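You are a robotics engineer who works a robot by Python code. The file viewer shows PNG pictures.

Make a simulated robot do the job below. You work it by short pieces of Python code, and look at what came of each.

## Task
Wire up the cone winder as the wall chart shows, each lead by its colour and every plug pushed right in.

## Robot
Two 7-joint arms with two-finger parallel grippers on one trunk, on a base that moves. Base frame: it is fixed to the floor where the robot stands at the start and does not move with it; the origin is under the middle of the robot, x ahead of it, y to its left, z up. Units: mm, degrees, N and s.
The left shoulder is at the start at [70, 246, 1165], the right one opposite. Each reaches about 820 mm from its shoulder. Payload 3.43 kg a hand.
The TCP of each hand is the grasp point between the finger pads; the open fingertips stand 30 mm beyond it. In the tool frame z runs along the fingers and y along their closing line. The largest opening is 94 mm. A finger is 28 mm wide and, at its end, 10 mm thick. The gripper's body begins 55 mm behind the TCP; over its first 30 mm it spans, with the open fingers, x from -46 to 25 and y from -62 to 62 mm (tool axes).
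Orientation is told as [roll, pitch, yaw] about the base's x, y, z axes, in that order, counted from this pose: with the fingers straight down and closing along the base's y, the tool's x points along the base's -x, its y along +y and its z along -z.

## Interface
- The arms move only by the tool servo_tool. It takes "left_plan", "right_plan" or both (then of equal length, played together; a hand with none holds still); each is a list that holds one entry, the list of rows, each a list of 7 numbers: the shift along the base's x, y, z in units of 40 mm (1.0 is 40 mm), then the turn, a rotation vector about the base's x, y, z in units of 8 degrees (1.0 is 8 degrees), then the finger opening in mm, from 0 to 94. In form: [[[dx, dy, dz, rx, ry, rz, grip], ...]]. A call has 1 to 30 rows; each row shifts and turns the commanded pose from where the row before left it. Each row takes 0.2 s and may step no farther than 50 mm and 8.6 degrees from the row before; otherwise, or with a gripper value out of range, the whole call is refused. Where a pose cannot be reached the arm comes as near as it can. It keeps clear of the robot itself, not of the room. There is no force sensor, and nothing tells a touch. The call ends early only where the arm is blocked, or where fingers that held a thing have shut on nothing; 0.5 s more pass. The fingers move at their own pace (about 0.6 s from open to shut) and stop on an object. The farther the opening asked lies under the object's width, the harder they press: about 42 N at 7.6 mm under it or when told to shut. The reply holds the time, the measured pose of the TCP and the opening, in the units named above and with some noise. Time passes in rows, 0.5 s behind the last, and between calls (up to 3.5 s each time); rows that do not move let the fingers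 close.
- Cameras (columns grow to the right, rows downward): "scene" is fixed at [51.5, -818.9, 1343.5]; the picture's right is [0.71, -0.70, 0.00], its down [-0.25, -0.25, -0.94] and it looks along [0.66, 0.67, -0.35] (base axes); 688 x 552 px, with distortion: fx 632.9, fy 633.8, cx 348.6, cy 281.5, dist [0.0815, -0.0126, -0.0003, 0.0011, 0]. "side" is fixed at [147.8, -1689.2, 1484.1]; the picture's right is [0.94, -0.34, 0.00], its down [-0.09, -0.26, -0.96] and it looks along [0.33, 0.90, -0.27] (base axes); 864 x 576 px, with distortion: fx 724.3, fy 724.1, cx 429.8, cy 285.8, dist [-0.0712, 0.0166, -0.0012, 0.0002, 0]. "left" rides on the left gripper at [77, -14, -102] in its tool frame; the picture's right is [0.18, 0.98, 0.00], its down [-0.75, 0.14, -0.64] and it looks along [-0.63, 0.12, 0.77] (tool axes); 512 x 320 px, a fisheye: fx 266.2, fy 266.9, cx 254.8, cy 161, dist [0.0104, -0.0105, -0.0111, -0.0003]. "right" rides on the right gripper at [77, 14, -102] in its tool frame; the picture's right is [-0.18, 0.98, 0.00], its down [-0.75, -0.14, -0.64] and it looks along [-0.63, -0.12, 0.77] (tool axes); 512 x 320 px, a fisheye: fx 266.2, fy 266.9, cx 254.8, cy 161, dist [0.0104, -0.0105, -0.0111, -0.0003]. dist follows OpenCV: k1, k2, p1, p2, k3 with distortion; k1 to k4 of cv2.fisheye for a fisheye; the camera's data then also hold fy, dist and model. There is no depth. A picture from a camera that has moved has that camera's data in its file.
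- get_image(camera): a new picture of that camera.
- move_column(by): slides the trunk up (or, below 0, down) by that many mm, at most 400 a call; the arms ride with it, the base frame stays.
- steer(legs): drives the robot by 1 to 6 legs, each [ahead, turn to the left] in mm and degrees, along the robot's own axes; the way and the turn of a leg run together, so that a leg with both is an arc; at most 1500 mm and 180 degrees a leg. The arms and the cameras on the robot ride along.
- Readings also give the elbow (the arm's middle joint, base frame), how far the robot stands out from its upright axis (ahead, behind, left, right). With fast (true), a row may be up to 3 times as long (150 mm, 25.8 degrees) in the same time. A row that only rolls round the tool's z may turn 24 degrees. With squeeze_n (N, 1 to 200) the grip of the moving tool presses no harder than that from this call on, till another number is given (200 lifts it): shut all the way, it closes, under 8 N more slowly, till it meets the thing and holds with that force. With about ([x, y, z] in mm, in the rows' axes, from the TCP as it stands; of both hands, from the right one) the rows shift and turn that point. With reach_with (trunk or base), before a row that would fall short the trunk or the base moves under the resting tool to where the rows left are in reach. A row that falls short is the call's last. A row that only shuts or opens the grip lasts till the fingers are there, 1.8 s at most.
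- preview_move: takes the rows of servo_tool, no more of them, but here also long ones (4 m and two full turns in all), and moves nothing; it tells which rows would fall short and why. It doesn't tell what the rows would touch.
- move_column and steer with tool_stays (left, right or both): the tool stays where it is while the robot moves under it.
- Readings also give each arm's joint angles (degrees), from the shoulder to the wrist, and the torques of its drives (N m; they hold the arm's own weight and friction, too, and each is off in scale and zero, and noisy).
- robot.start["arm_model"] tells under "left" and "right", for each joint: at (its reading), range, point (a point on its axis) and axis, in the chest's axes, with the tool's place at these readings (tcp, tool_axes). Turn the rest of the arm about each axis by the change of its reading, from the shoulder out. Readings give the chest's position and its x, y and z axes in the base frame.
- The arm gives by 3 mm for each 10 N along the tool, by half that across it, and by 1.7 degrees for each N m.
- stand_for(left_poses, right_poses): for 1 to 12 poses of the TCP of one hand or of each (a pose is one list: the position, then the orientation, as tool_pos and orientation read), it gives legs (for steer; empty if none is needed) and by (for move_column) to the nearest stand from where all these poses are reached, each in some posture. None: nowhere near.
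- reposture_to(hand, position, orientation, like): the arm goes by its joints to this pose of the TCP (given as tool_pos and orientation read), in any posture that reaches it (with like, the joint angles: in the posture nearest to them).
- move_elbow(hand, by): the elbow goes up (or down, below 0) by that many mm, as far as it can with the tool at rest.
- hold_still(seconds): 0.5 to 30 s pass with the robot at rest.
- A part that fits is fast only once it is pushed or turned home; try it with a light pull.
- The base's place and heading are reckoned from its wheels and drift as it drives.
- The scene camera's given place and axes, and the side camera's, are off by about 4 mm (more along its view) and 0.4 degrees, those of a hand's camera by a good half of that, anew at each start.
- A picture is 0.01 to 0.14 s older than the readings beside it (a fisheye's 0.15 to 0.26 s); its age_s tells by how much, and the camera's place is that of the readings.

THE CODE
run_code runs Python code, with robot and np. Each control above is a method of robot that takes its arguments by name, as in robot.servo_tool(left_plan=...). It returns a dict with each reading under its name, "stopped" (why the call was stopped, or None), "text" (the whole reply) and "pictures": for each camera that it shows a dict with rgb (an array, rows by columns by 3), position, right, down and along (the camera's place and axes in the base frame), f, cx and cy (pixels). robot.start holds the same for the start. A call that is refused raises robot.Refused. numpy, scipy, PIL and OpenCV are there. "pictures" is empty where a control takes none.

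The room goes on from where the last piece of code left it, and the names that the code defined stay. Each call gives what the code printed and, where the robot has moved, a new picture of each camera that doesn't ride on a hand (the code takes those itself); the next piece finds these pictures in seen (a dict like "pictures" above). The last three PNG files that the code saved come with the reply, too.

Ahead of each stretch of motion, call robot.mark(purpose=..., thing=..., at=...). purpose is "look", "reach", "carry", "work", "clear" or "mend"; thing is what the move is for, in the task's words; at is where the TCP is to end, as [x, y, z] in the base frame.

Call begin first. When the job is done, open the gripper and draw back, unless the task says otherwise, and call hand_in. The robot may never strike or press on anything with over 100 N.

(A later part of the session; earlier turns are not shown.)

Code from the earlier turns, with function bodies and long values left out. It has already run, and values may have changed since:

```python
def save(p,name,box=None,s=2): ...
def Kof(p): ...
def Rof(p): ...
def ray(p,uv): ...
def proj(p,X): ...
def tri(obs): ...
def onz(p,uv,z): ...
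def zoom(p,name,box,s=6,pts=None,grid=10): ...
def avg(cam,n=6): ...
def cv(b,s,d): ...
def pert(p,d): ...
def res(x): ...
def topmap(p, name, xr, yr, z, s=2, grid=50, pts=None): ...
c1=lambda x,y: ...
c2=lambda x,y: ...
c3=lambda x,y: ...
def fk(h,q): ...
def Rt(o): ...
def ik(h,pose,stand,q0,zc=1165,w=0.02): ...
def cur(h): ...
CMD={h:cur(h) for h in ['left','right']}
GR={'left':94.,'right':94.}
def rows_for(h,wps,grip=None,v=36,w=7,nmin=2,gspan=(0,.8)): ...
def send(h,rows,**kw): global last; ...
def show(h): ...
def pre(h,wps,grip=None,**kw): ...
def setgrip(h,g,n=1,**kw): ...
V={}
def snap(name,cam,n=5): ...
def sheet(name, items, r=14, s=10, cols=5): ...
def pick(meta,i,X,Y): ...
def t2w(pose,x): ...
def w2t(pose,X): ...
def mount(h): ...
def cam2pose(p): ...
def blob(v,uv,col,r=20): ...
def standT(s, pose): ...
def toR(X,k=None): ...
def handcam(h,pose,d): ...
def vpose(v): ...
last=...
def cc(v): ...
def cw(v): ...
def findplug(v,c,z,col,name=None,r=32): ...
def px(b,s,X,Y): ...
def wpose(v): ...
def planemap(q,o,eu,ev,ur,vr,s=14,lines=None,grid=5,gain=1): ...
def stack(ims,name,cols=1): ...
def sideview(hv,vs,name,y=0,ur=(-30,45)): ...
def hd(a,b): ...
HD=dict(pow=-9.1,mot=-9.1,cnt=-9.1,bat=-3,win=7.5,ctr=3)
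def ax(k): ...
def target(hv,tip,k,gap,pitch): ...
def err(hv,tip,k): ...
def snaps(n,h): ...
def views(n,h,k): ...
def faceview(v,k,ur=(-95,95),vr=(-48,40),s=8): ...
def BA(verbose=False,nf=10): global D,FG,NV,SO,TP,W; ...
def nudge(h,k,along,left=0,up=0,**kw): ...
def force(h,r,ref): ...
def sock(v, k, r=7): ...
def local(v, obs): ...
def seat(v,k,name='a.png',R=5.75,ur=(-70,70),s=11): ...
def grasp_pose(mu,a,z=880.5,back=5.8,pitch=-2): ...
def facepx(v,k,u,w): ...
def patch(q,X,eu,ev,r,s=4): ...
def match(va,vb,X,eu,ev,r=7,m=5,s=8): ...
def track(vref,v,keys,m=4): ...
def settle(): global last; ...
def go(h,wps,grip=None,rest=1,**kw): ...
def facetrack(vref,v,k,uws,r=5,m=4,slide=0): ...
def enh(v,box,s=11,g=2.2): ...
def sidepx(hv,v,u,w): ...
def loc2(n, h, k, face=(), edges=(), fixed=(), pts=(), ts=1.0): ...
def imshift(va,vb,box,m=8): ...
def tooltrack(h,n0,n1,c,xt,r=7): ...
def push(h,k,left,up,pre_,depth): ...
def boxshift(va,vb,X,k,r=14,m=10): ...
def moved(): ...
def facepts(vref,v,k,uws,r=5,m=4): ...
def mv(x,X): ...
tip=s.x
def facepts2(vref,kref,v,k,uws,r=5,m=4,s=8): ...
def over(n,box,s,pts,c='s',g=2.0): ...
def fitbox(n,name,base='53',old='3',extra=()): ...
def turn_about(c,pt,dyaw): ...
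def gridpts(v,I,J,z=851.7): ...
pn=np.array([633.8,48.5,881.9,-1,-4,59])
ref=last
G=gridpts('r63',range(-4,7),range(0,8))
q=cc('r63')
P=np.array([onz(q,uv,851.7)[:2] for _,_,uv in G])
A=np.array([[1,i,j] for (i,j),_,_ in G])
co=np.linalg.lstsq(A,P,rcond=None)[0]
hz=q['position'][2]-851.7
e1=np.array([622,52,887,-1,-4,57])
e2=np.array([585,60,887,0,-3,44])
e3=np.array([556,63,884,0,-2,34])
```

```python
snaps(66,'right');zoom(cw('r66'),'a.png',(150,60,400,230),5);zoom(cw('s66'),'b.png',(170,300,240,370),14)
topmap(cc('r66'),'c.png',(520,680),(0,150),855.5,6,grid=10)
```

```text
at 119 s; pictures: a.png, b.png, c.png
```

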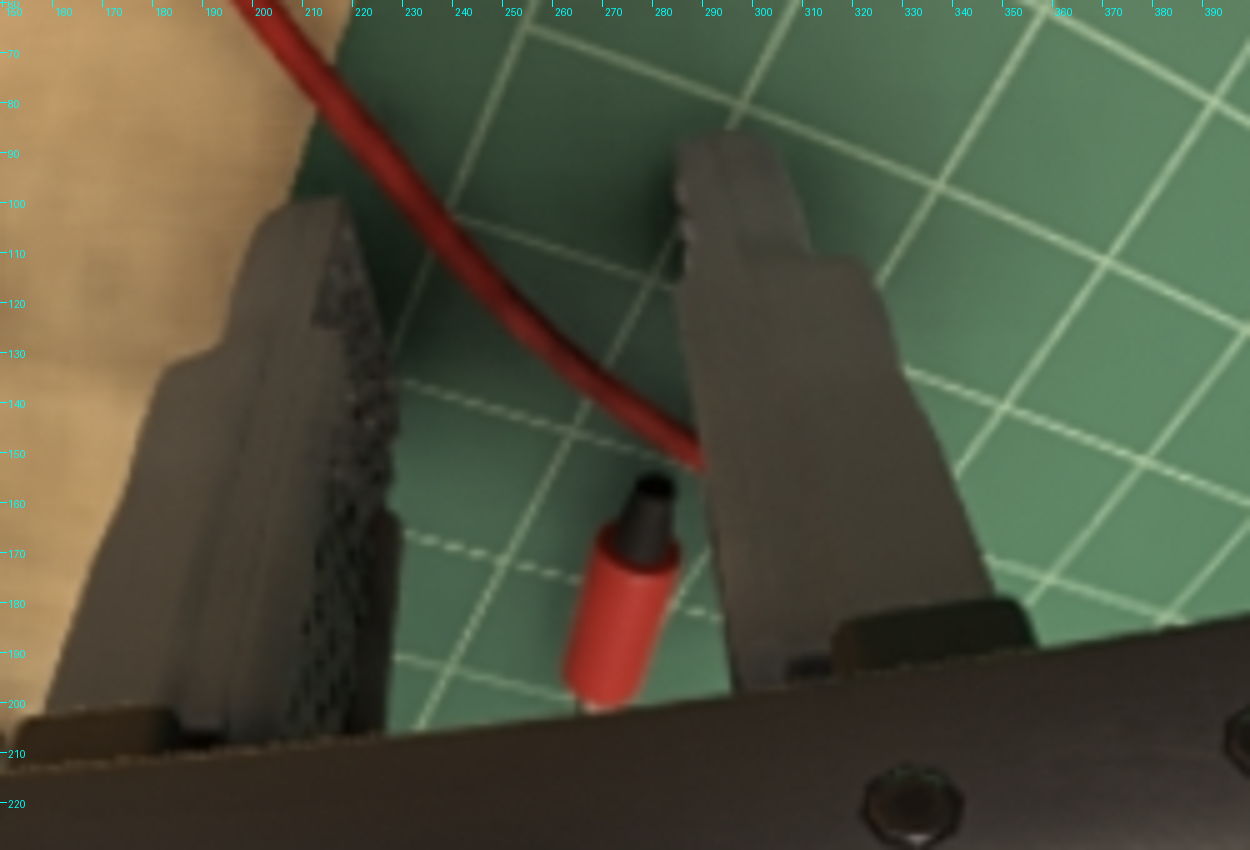

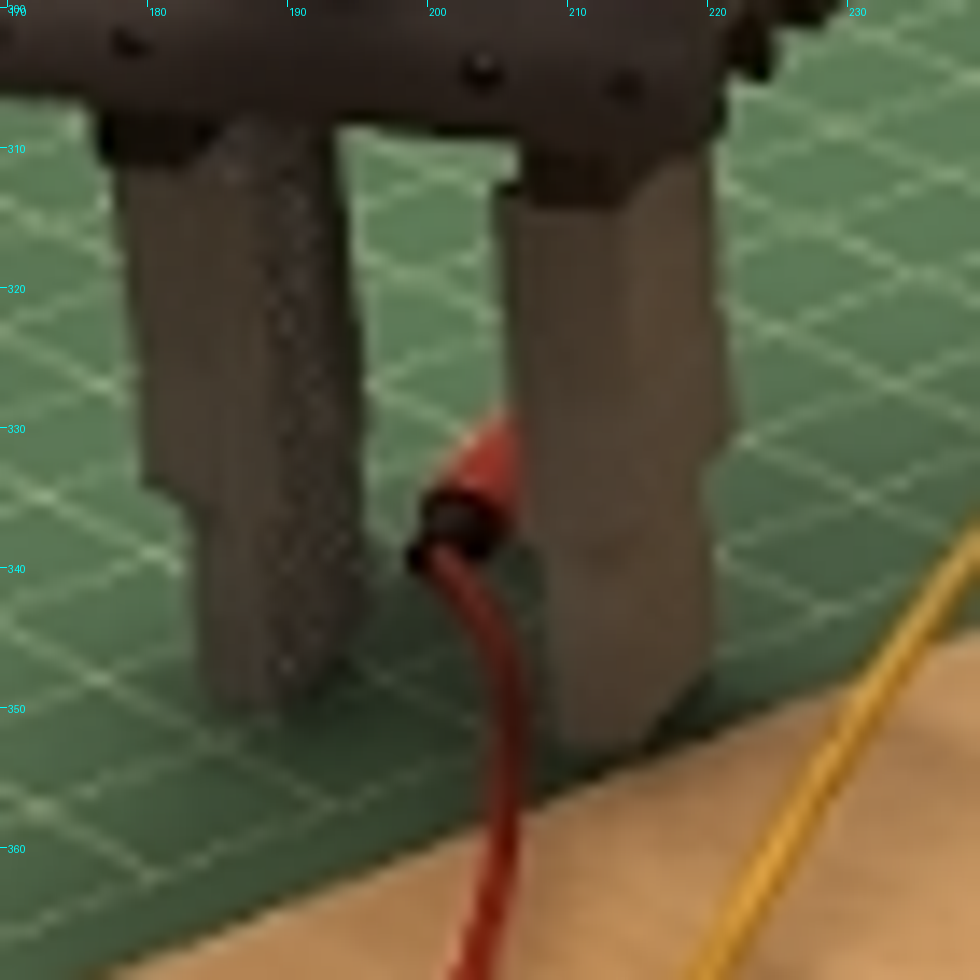

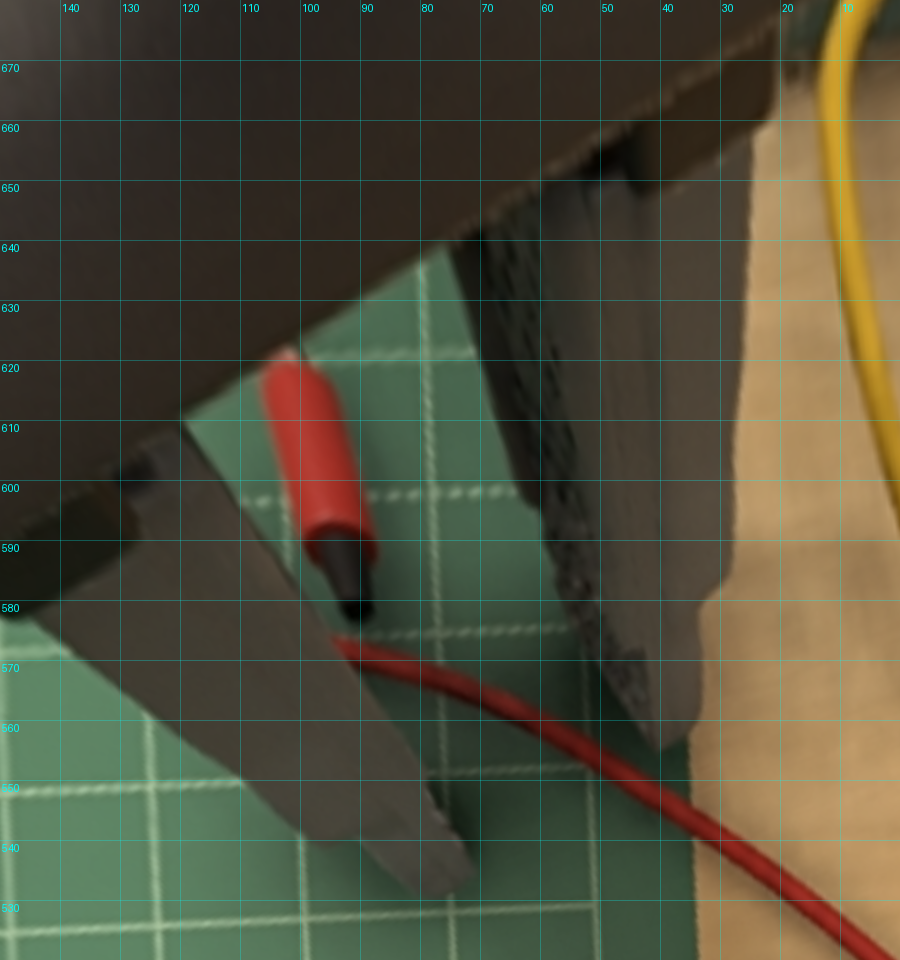

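```python
settle()
snaps(67,'right');zoom(cw('r67'),'a.png',(150,60,400,230),5);zoom(cw('s67'),'b.png',(170,300,240,370),14)
topmap(cc('r67'),'c.png',(520,680),(0,150),856.5,6,grid=10)
G=gridpts('r67',range(-7,4),range(0,8));q=cc('r67');P=np.array([onz(q,uv,851.7)[:2] for _,_,uv in G]);A=np.array([[1,i,j] for (i,j),_,_ in G]);co=np.linalg.lstsq(A,P,rcond=None)[0]
hz=q['position'][2]-851.7;print(len(G),co[0],'e',hz*24.555/np.linalg.norm(co[1:],axis=1).mean()-hz)
```

```text
29 [626.21  55.62] e -0.08913772883772708
at 120 s; pictures: scene, side, a.png, b.png, c.png
```

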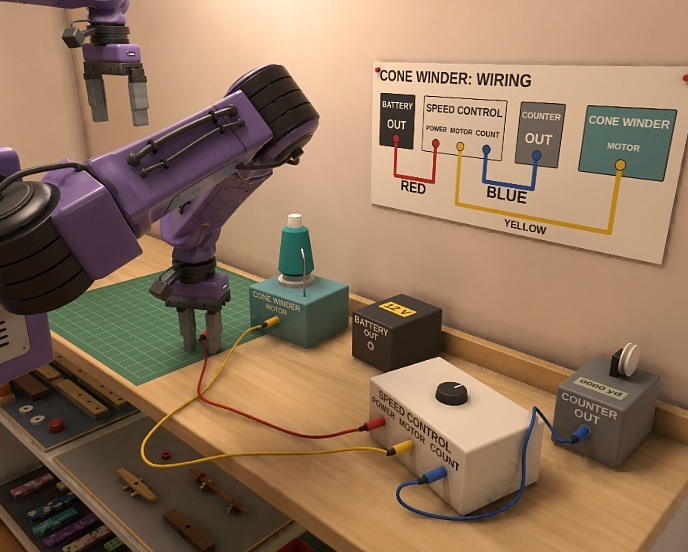

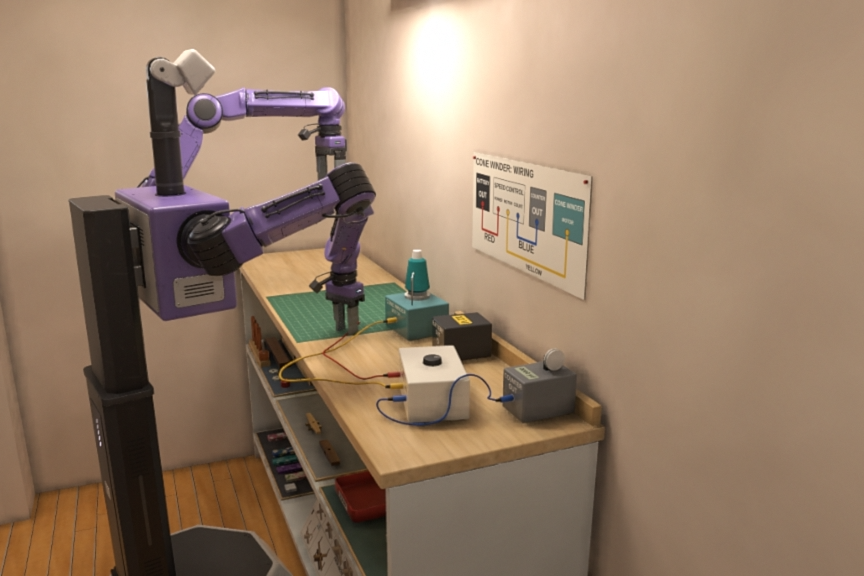

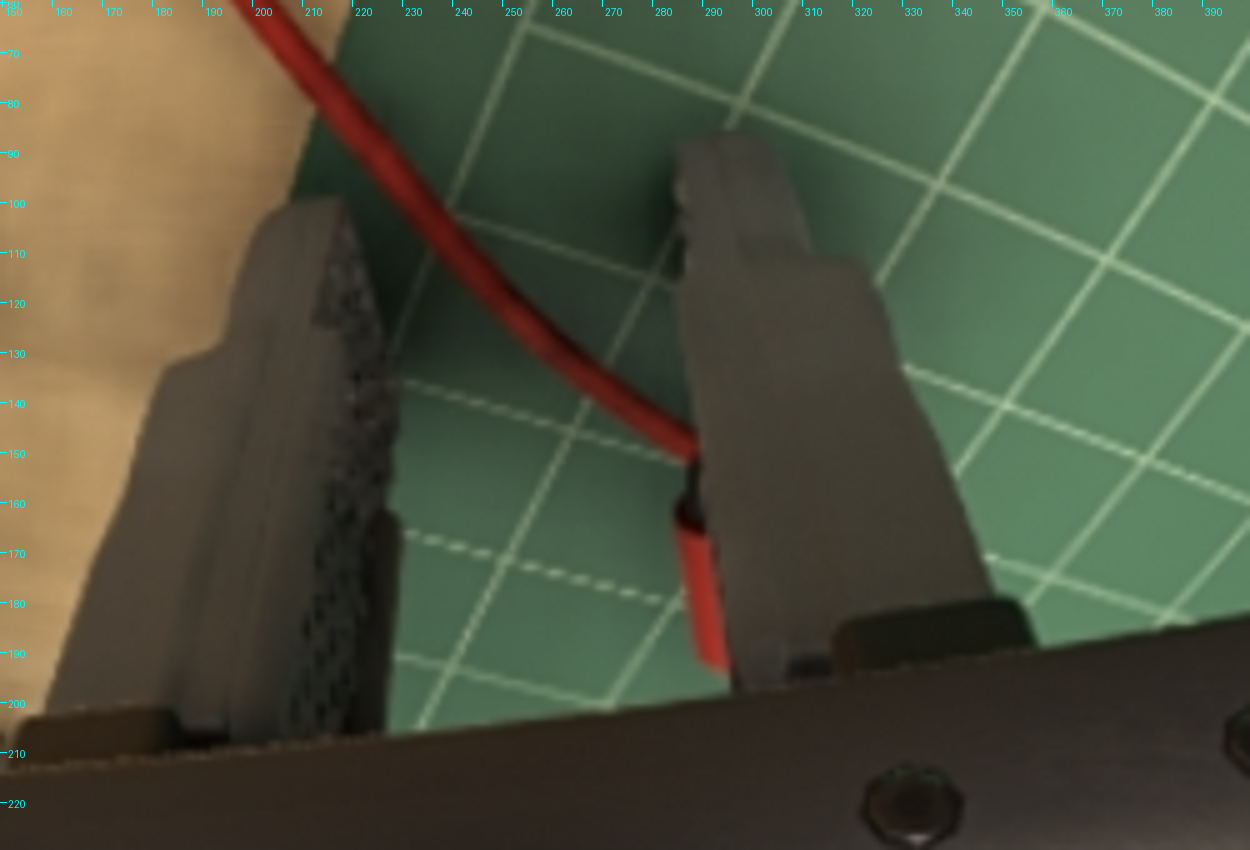

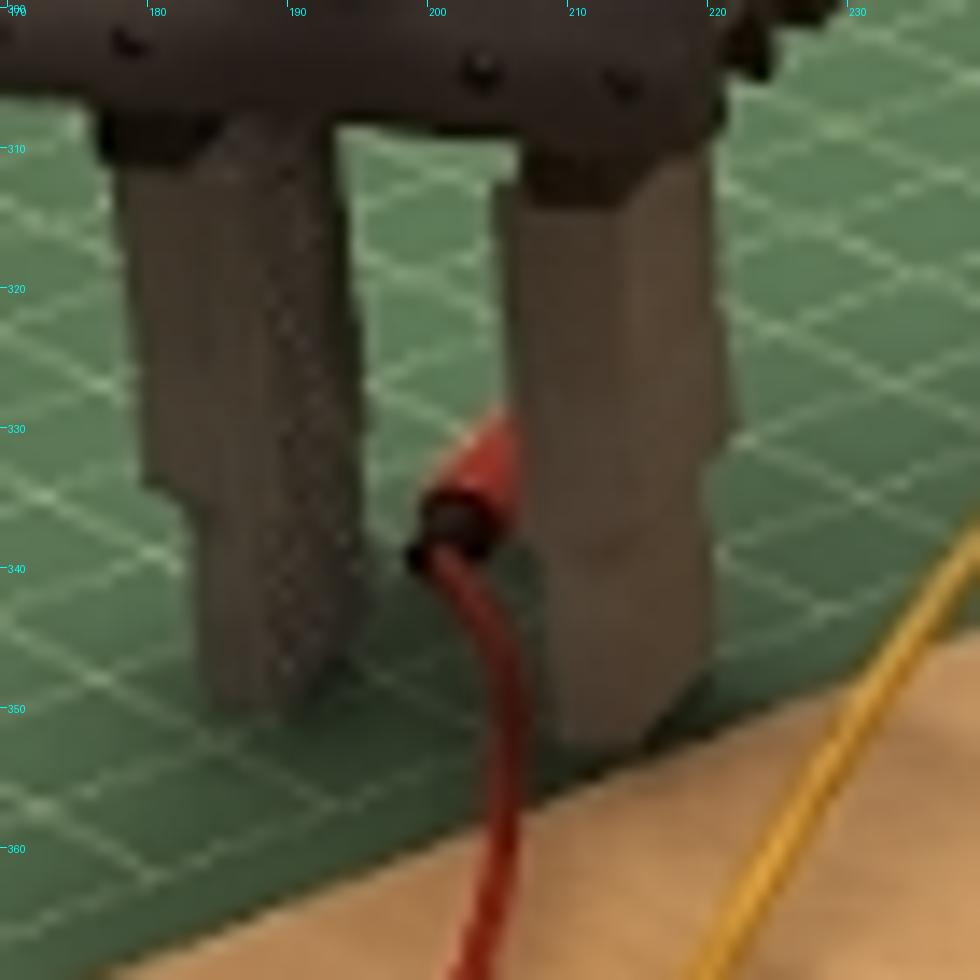

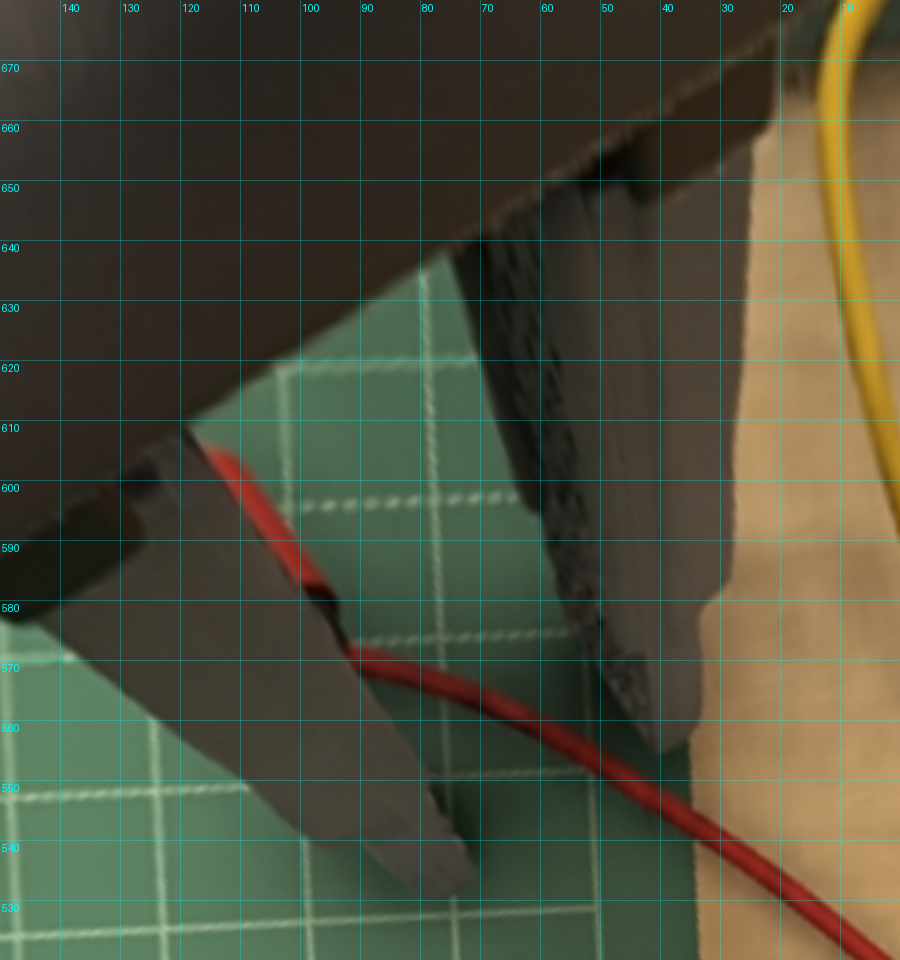

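```python
gp=grasp_pose(np.array([587.6,106.0]),33,882.4,7.3,-2);print(gp)
robot.mark(purpose='reach',thing='free red plug',at=[float(x) for x in gp[:3]])
go('right',[np.r_[559,78,896,0,-2,34],np.r_[575,97.5,895,0,-2,33],gp],30,v=18,rest=2)
snaps(68,'right');zoom(cw('r68'),'a.png',(150,60,400,230),5)
def mate(v):
    G=gridpts(v,range(-7,4),range(0,8));q=cc(v);P=np.array([onz(q,uv,851.7)[:2] for _,_,uv in G]);A=np.array([[1,i,j] for (i,j),_,_ in G]);co=np.linalg.lstsq(A,P,rcond=None)[0]
    hz=q['position'][2]-851.7;e=hz*24.555/np.linalg.norm(co[1:],axis=1).mean()-hz;print(len(G),co[0],'e',e);return e
e=mate('r68');mu,an=findplug('r68',(587.6,106),857.45-e,'R','c.png')
print('in tool',w2t(CMD['right'],np.r_[mu,857.45-e]))
mu9,an9=findplug('r48',V['r49']['cmd']['right'][:2]+[-1,-7],857.45-2.4,'R');print('first red plug, in tool',w2t(V['r49']['cmd']['right'],np.r_[mu9,855.05]))
zoom(cw('r52'),'b.png',(150,60,400,230),5)
```

```text
[581.48 102.02 882.4    0.    -2.    33.  ]
right t 121.3 cmd [581.48 102.02 882.4    0.    -2.    33.  ] is [584.3 100.7 883.    0.   -2.   33.3] open 31.4 
  q [111.1, 14.2, 50.4, 95.4, -53.3, -64.4, 68.0] tau [15.04, 1.07, 6.73, -2.93, -0.06, 0.11, -0.04] elbow [515.0, -181.1, 1248.3] chest [105.3, 14.1, 1164.6]
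30 [625.27  55.32] e 0.5998565877699207
plug [588.91 106.47] heading -144.9953853441035 len 29.69772965364961 wid 12.085165193552404
in tool [-7.76 -0.32 25.84]
plug [708.65 154.58] heading -98.38869107632588 len 29.77857264121367 wid 12.072209097184576
first red plug, in tool [-7.56 -0.18 26.53]
at 121 s; pictures: scene, side, a.png, c.png, b.png
```

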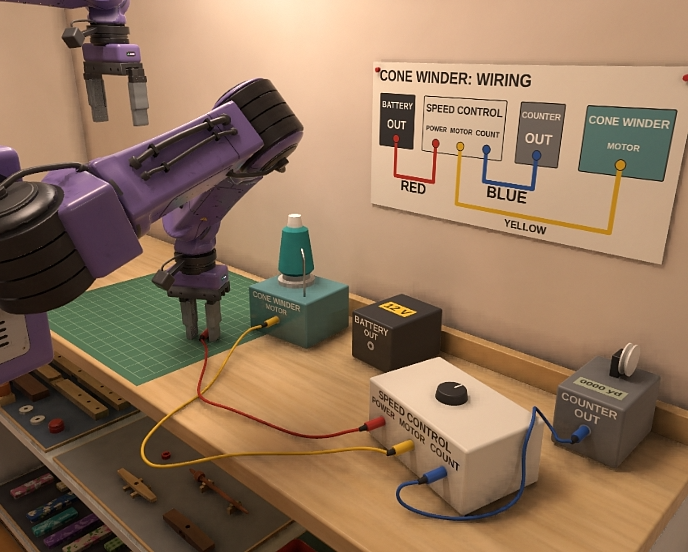

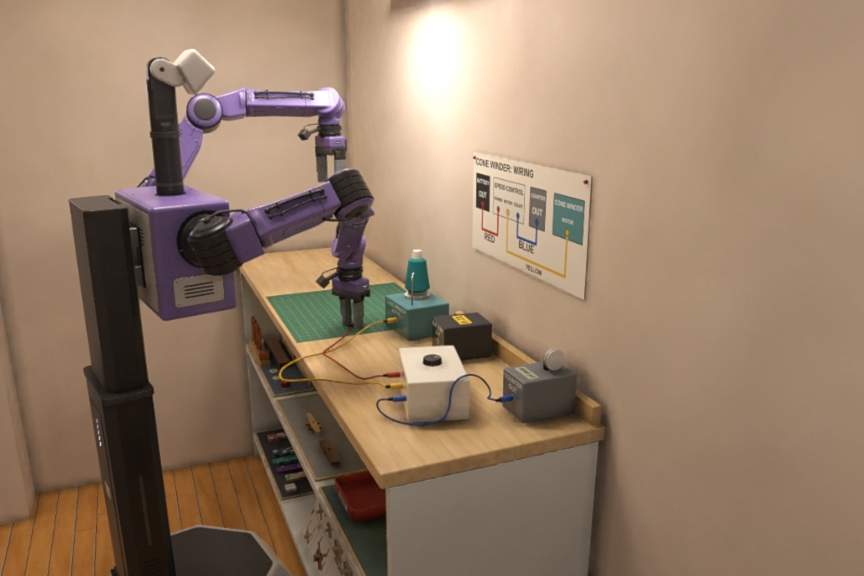

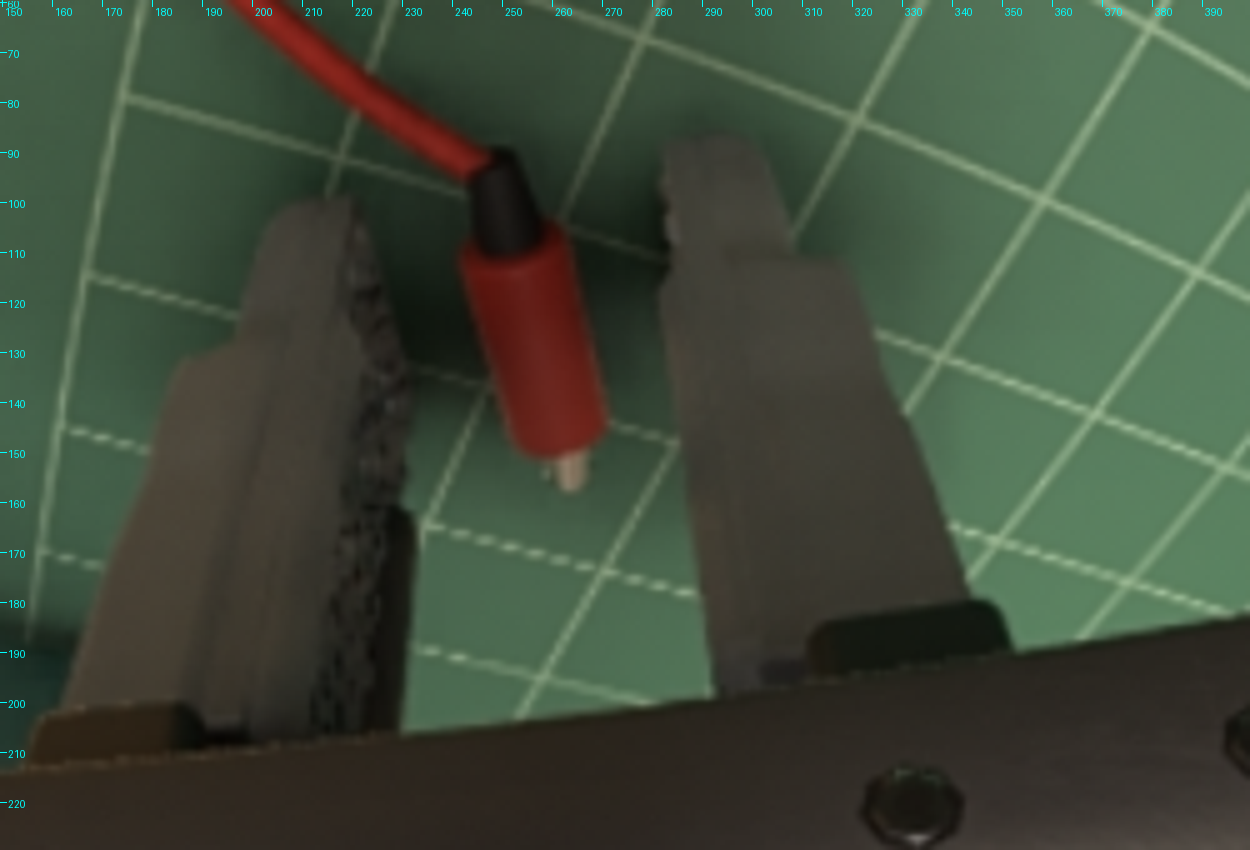

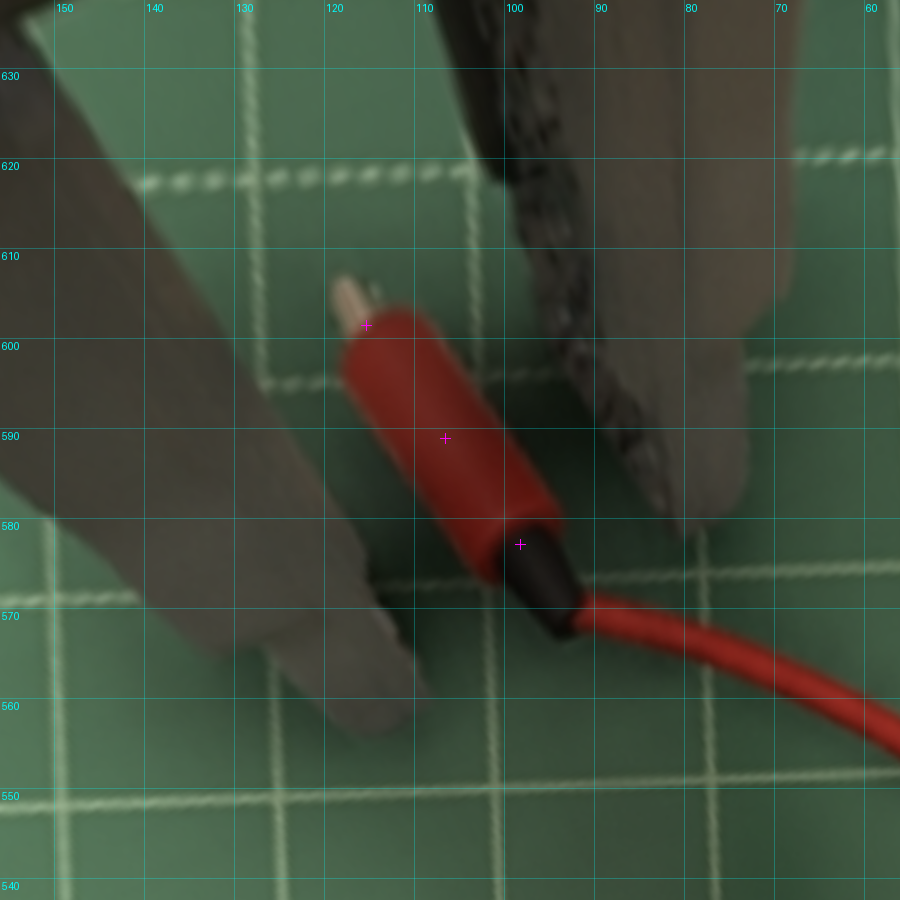

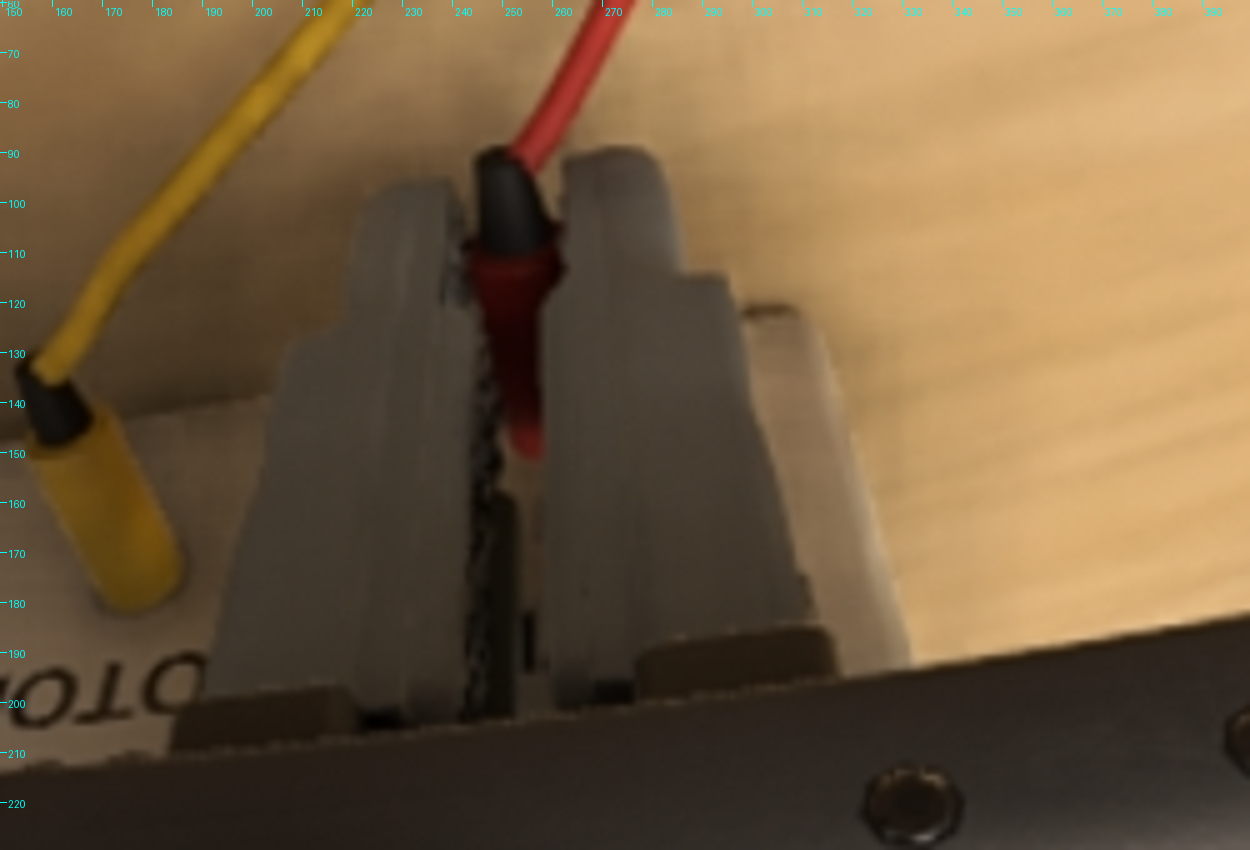

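```python
setgrip('right',0);snaps(69,'right')
wp=[np.r_[579,96,915,0,-2,32],np.r_[582,10,948,0,-2,12],np.r_[612,-100,942,0,-2,-22],np.r_[660,-163,922,0,-2,-42]]
pre('right',wp)
op=last['right_gripper opening'] if 'right_gripper opening' in last else [last[k] for k in last if k.startswith('right') and 'open' in k][0]
print(op)
if 9<op<12.5:
    robot.mark(purpose='carry',thing='red plug to the battery OUT socket',at=[float(x) for x in wp[-1][:3]])
    go('right',wp,rest=2)
    snaps(70,'right');views(70,'right','bat');sideview('r70',['s70','d70'],'c.png')
```

```text
right t 121.9 cmd [581.48 102.02 882.4    0.    -2.    33.  ] is [584.6 100.9 882.7  -0.1  -1.9  32.7] open 10.7 
  q [111.2, 14.1, 50.3, 95.3, -53.3, -64.3, 68.4] tau [15.72, 0.93, 6.52, -2.43, 0.04, -0.02, -0.08] elbow [515.0, -181.1, 1248.3] chest [105.4, 14.1, 1164.6]
14 every row is in reach
10.7
right t 125.2 cmd [ 660. -163.  922.    0.   -2.  -42.] is [ 662.2 -163.5  922.3    0.1   -2.1  -42.2] open 10.7 
  q [135.3, 44.8, 21.7, 105.7, -49.2, -63.5, 109.4] tau [13.44, -4.5, 6.04, -2.97, -0.06, 0.07, 0.04] elbow [452.0, -350.6, 1295.7] chest [104.6, 13.8, 1165.9]
s (314, 313, 394, 377) 10
d (402, 320, 452, 360) 16
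at 125 s; pictures: scene, side, a.png, b.png, c.png
```

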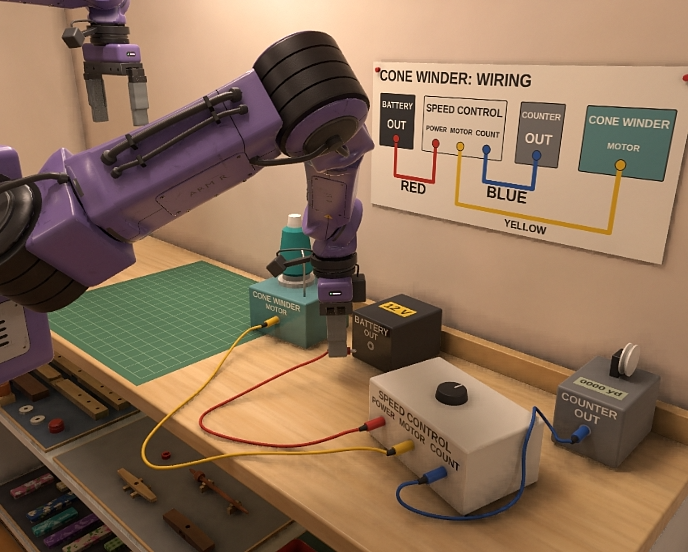

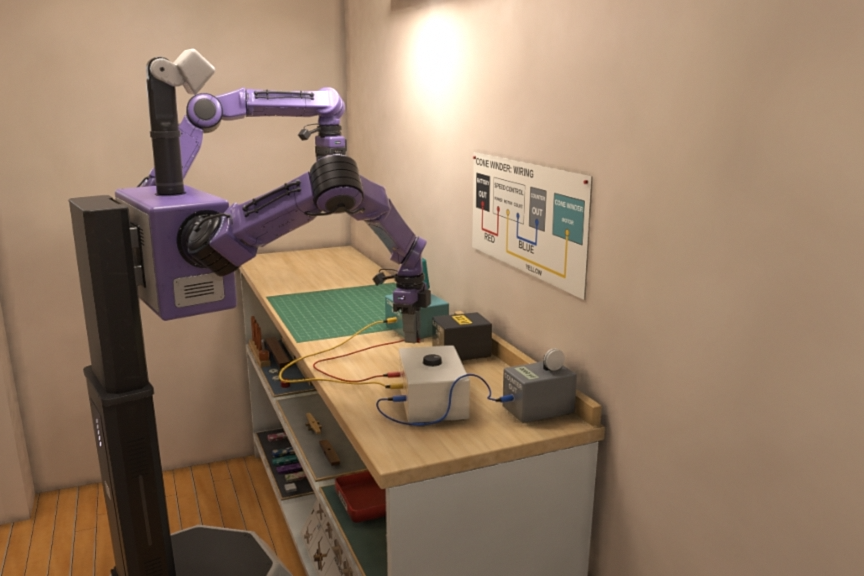

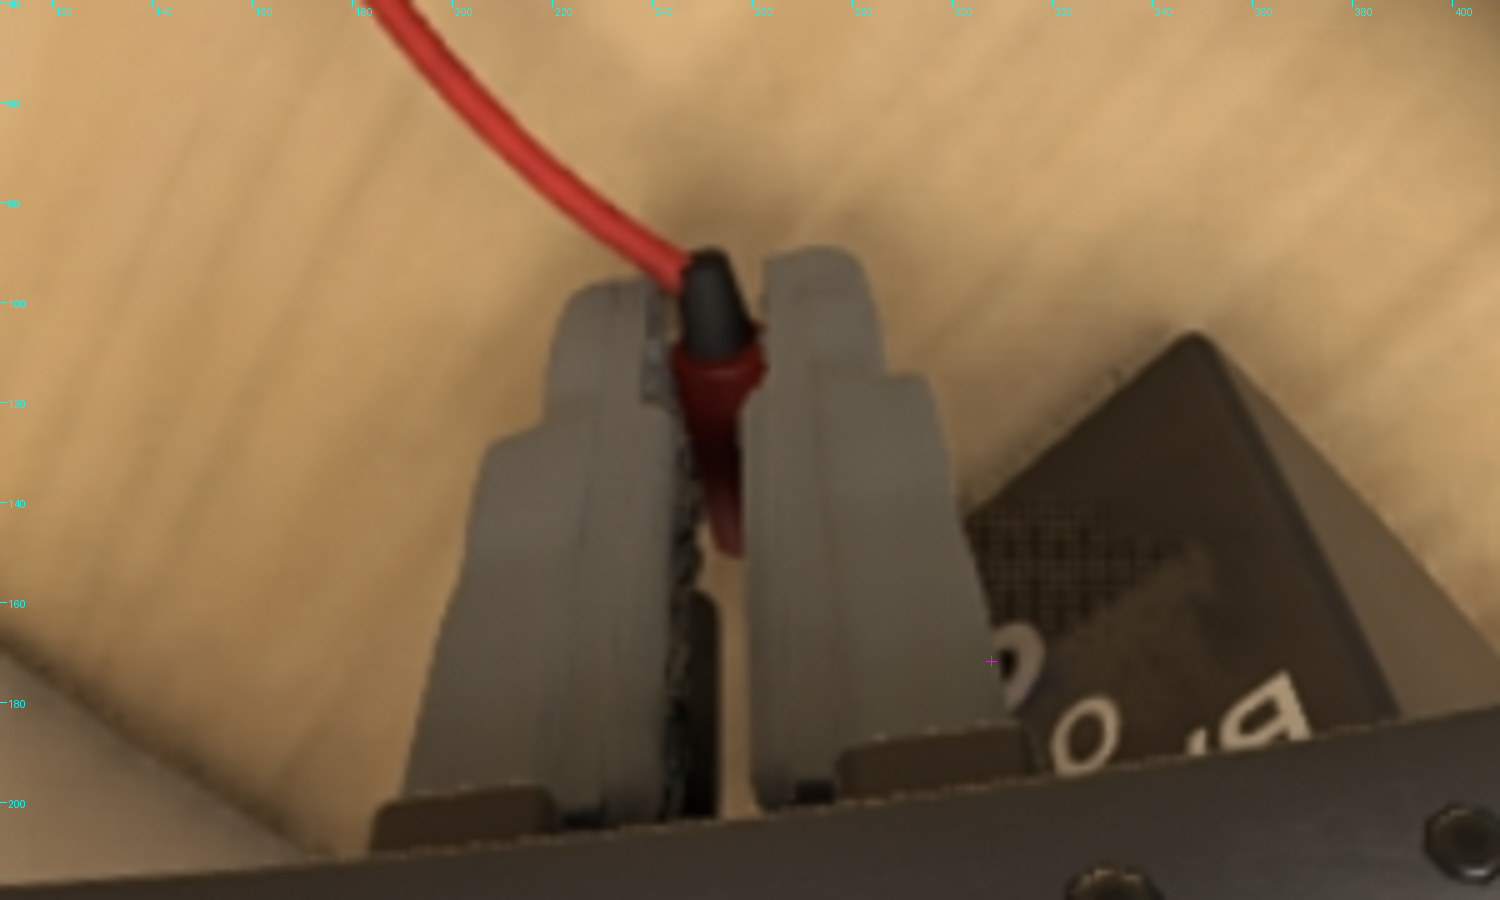

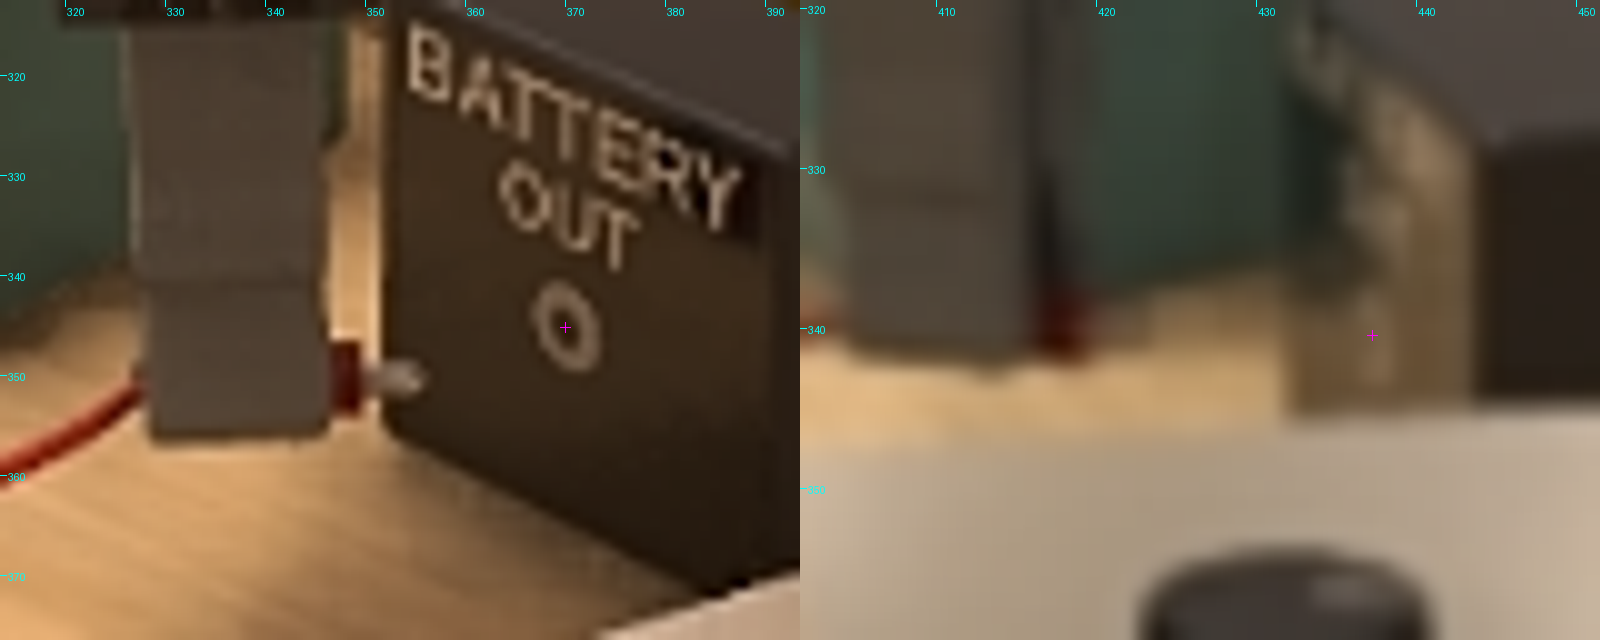

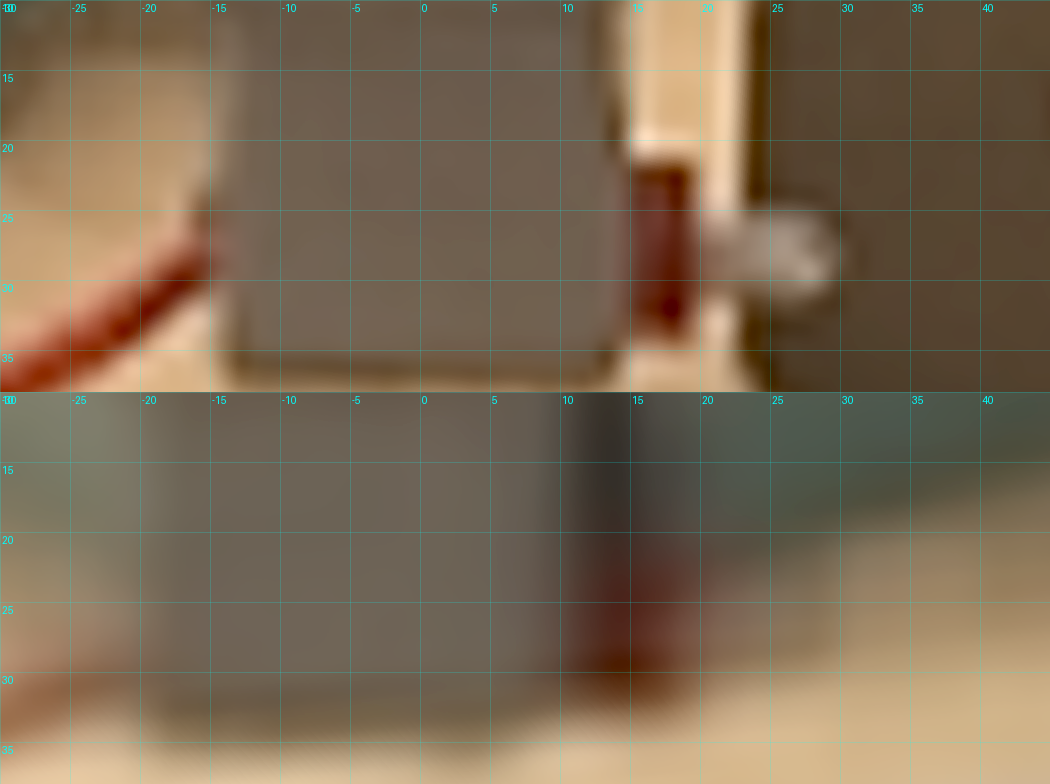

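```python
HD['bat']=-2.7
stack([faceview('r70','bat',(-55,10),s=12),faceview('s70','bat',(-55,10),s=12)],'c.png',2)
over(70,(318,325,378,370),18,[tip,(13.6,-16.1,30),(-13.6,-16.1,30),(0,-16.1,30)],g=1.3).save('a.png')
imshift('r51','r70',(243,135,262,158));imshift('r51','r70',(243,100,265,122));imshift('r69','r70',(243,100,265,122))
stack([faceview(v,'bat',(-55,55),s=6) for v in ['s70','r15','r50','r48']],'b.png',2)
```

```text
[675. 445.]
[200. 589.]
[516. 574.]
[358. 581.]
shift px r51 r70 [ 0.  -0.5] 0.91
shift px r51 r70 [0.12 0.12] 0.94
shift px r69 r70 [0.12 0.88] 0.89
at 125 s; pictures: c.png, a.png, b.png
```

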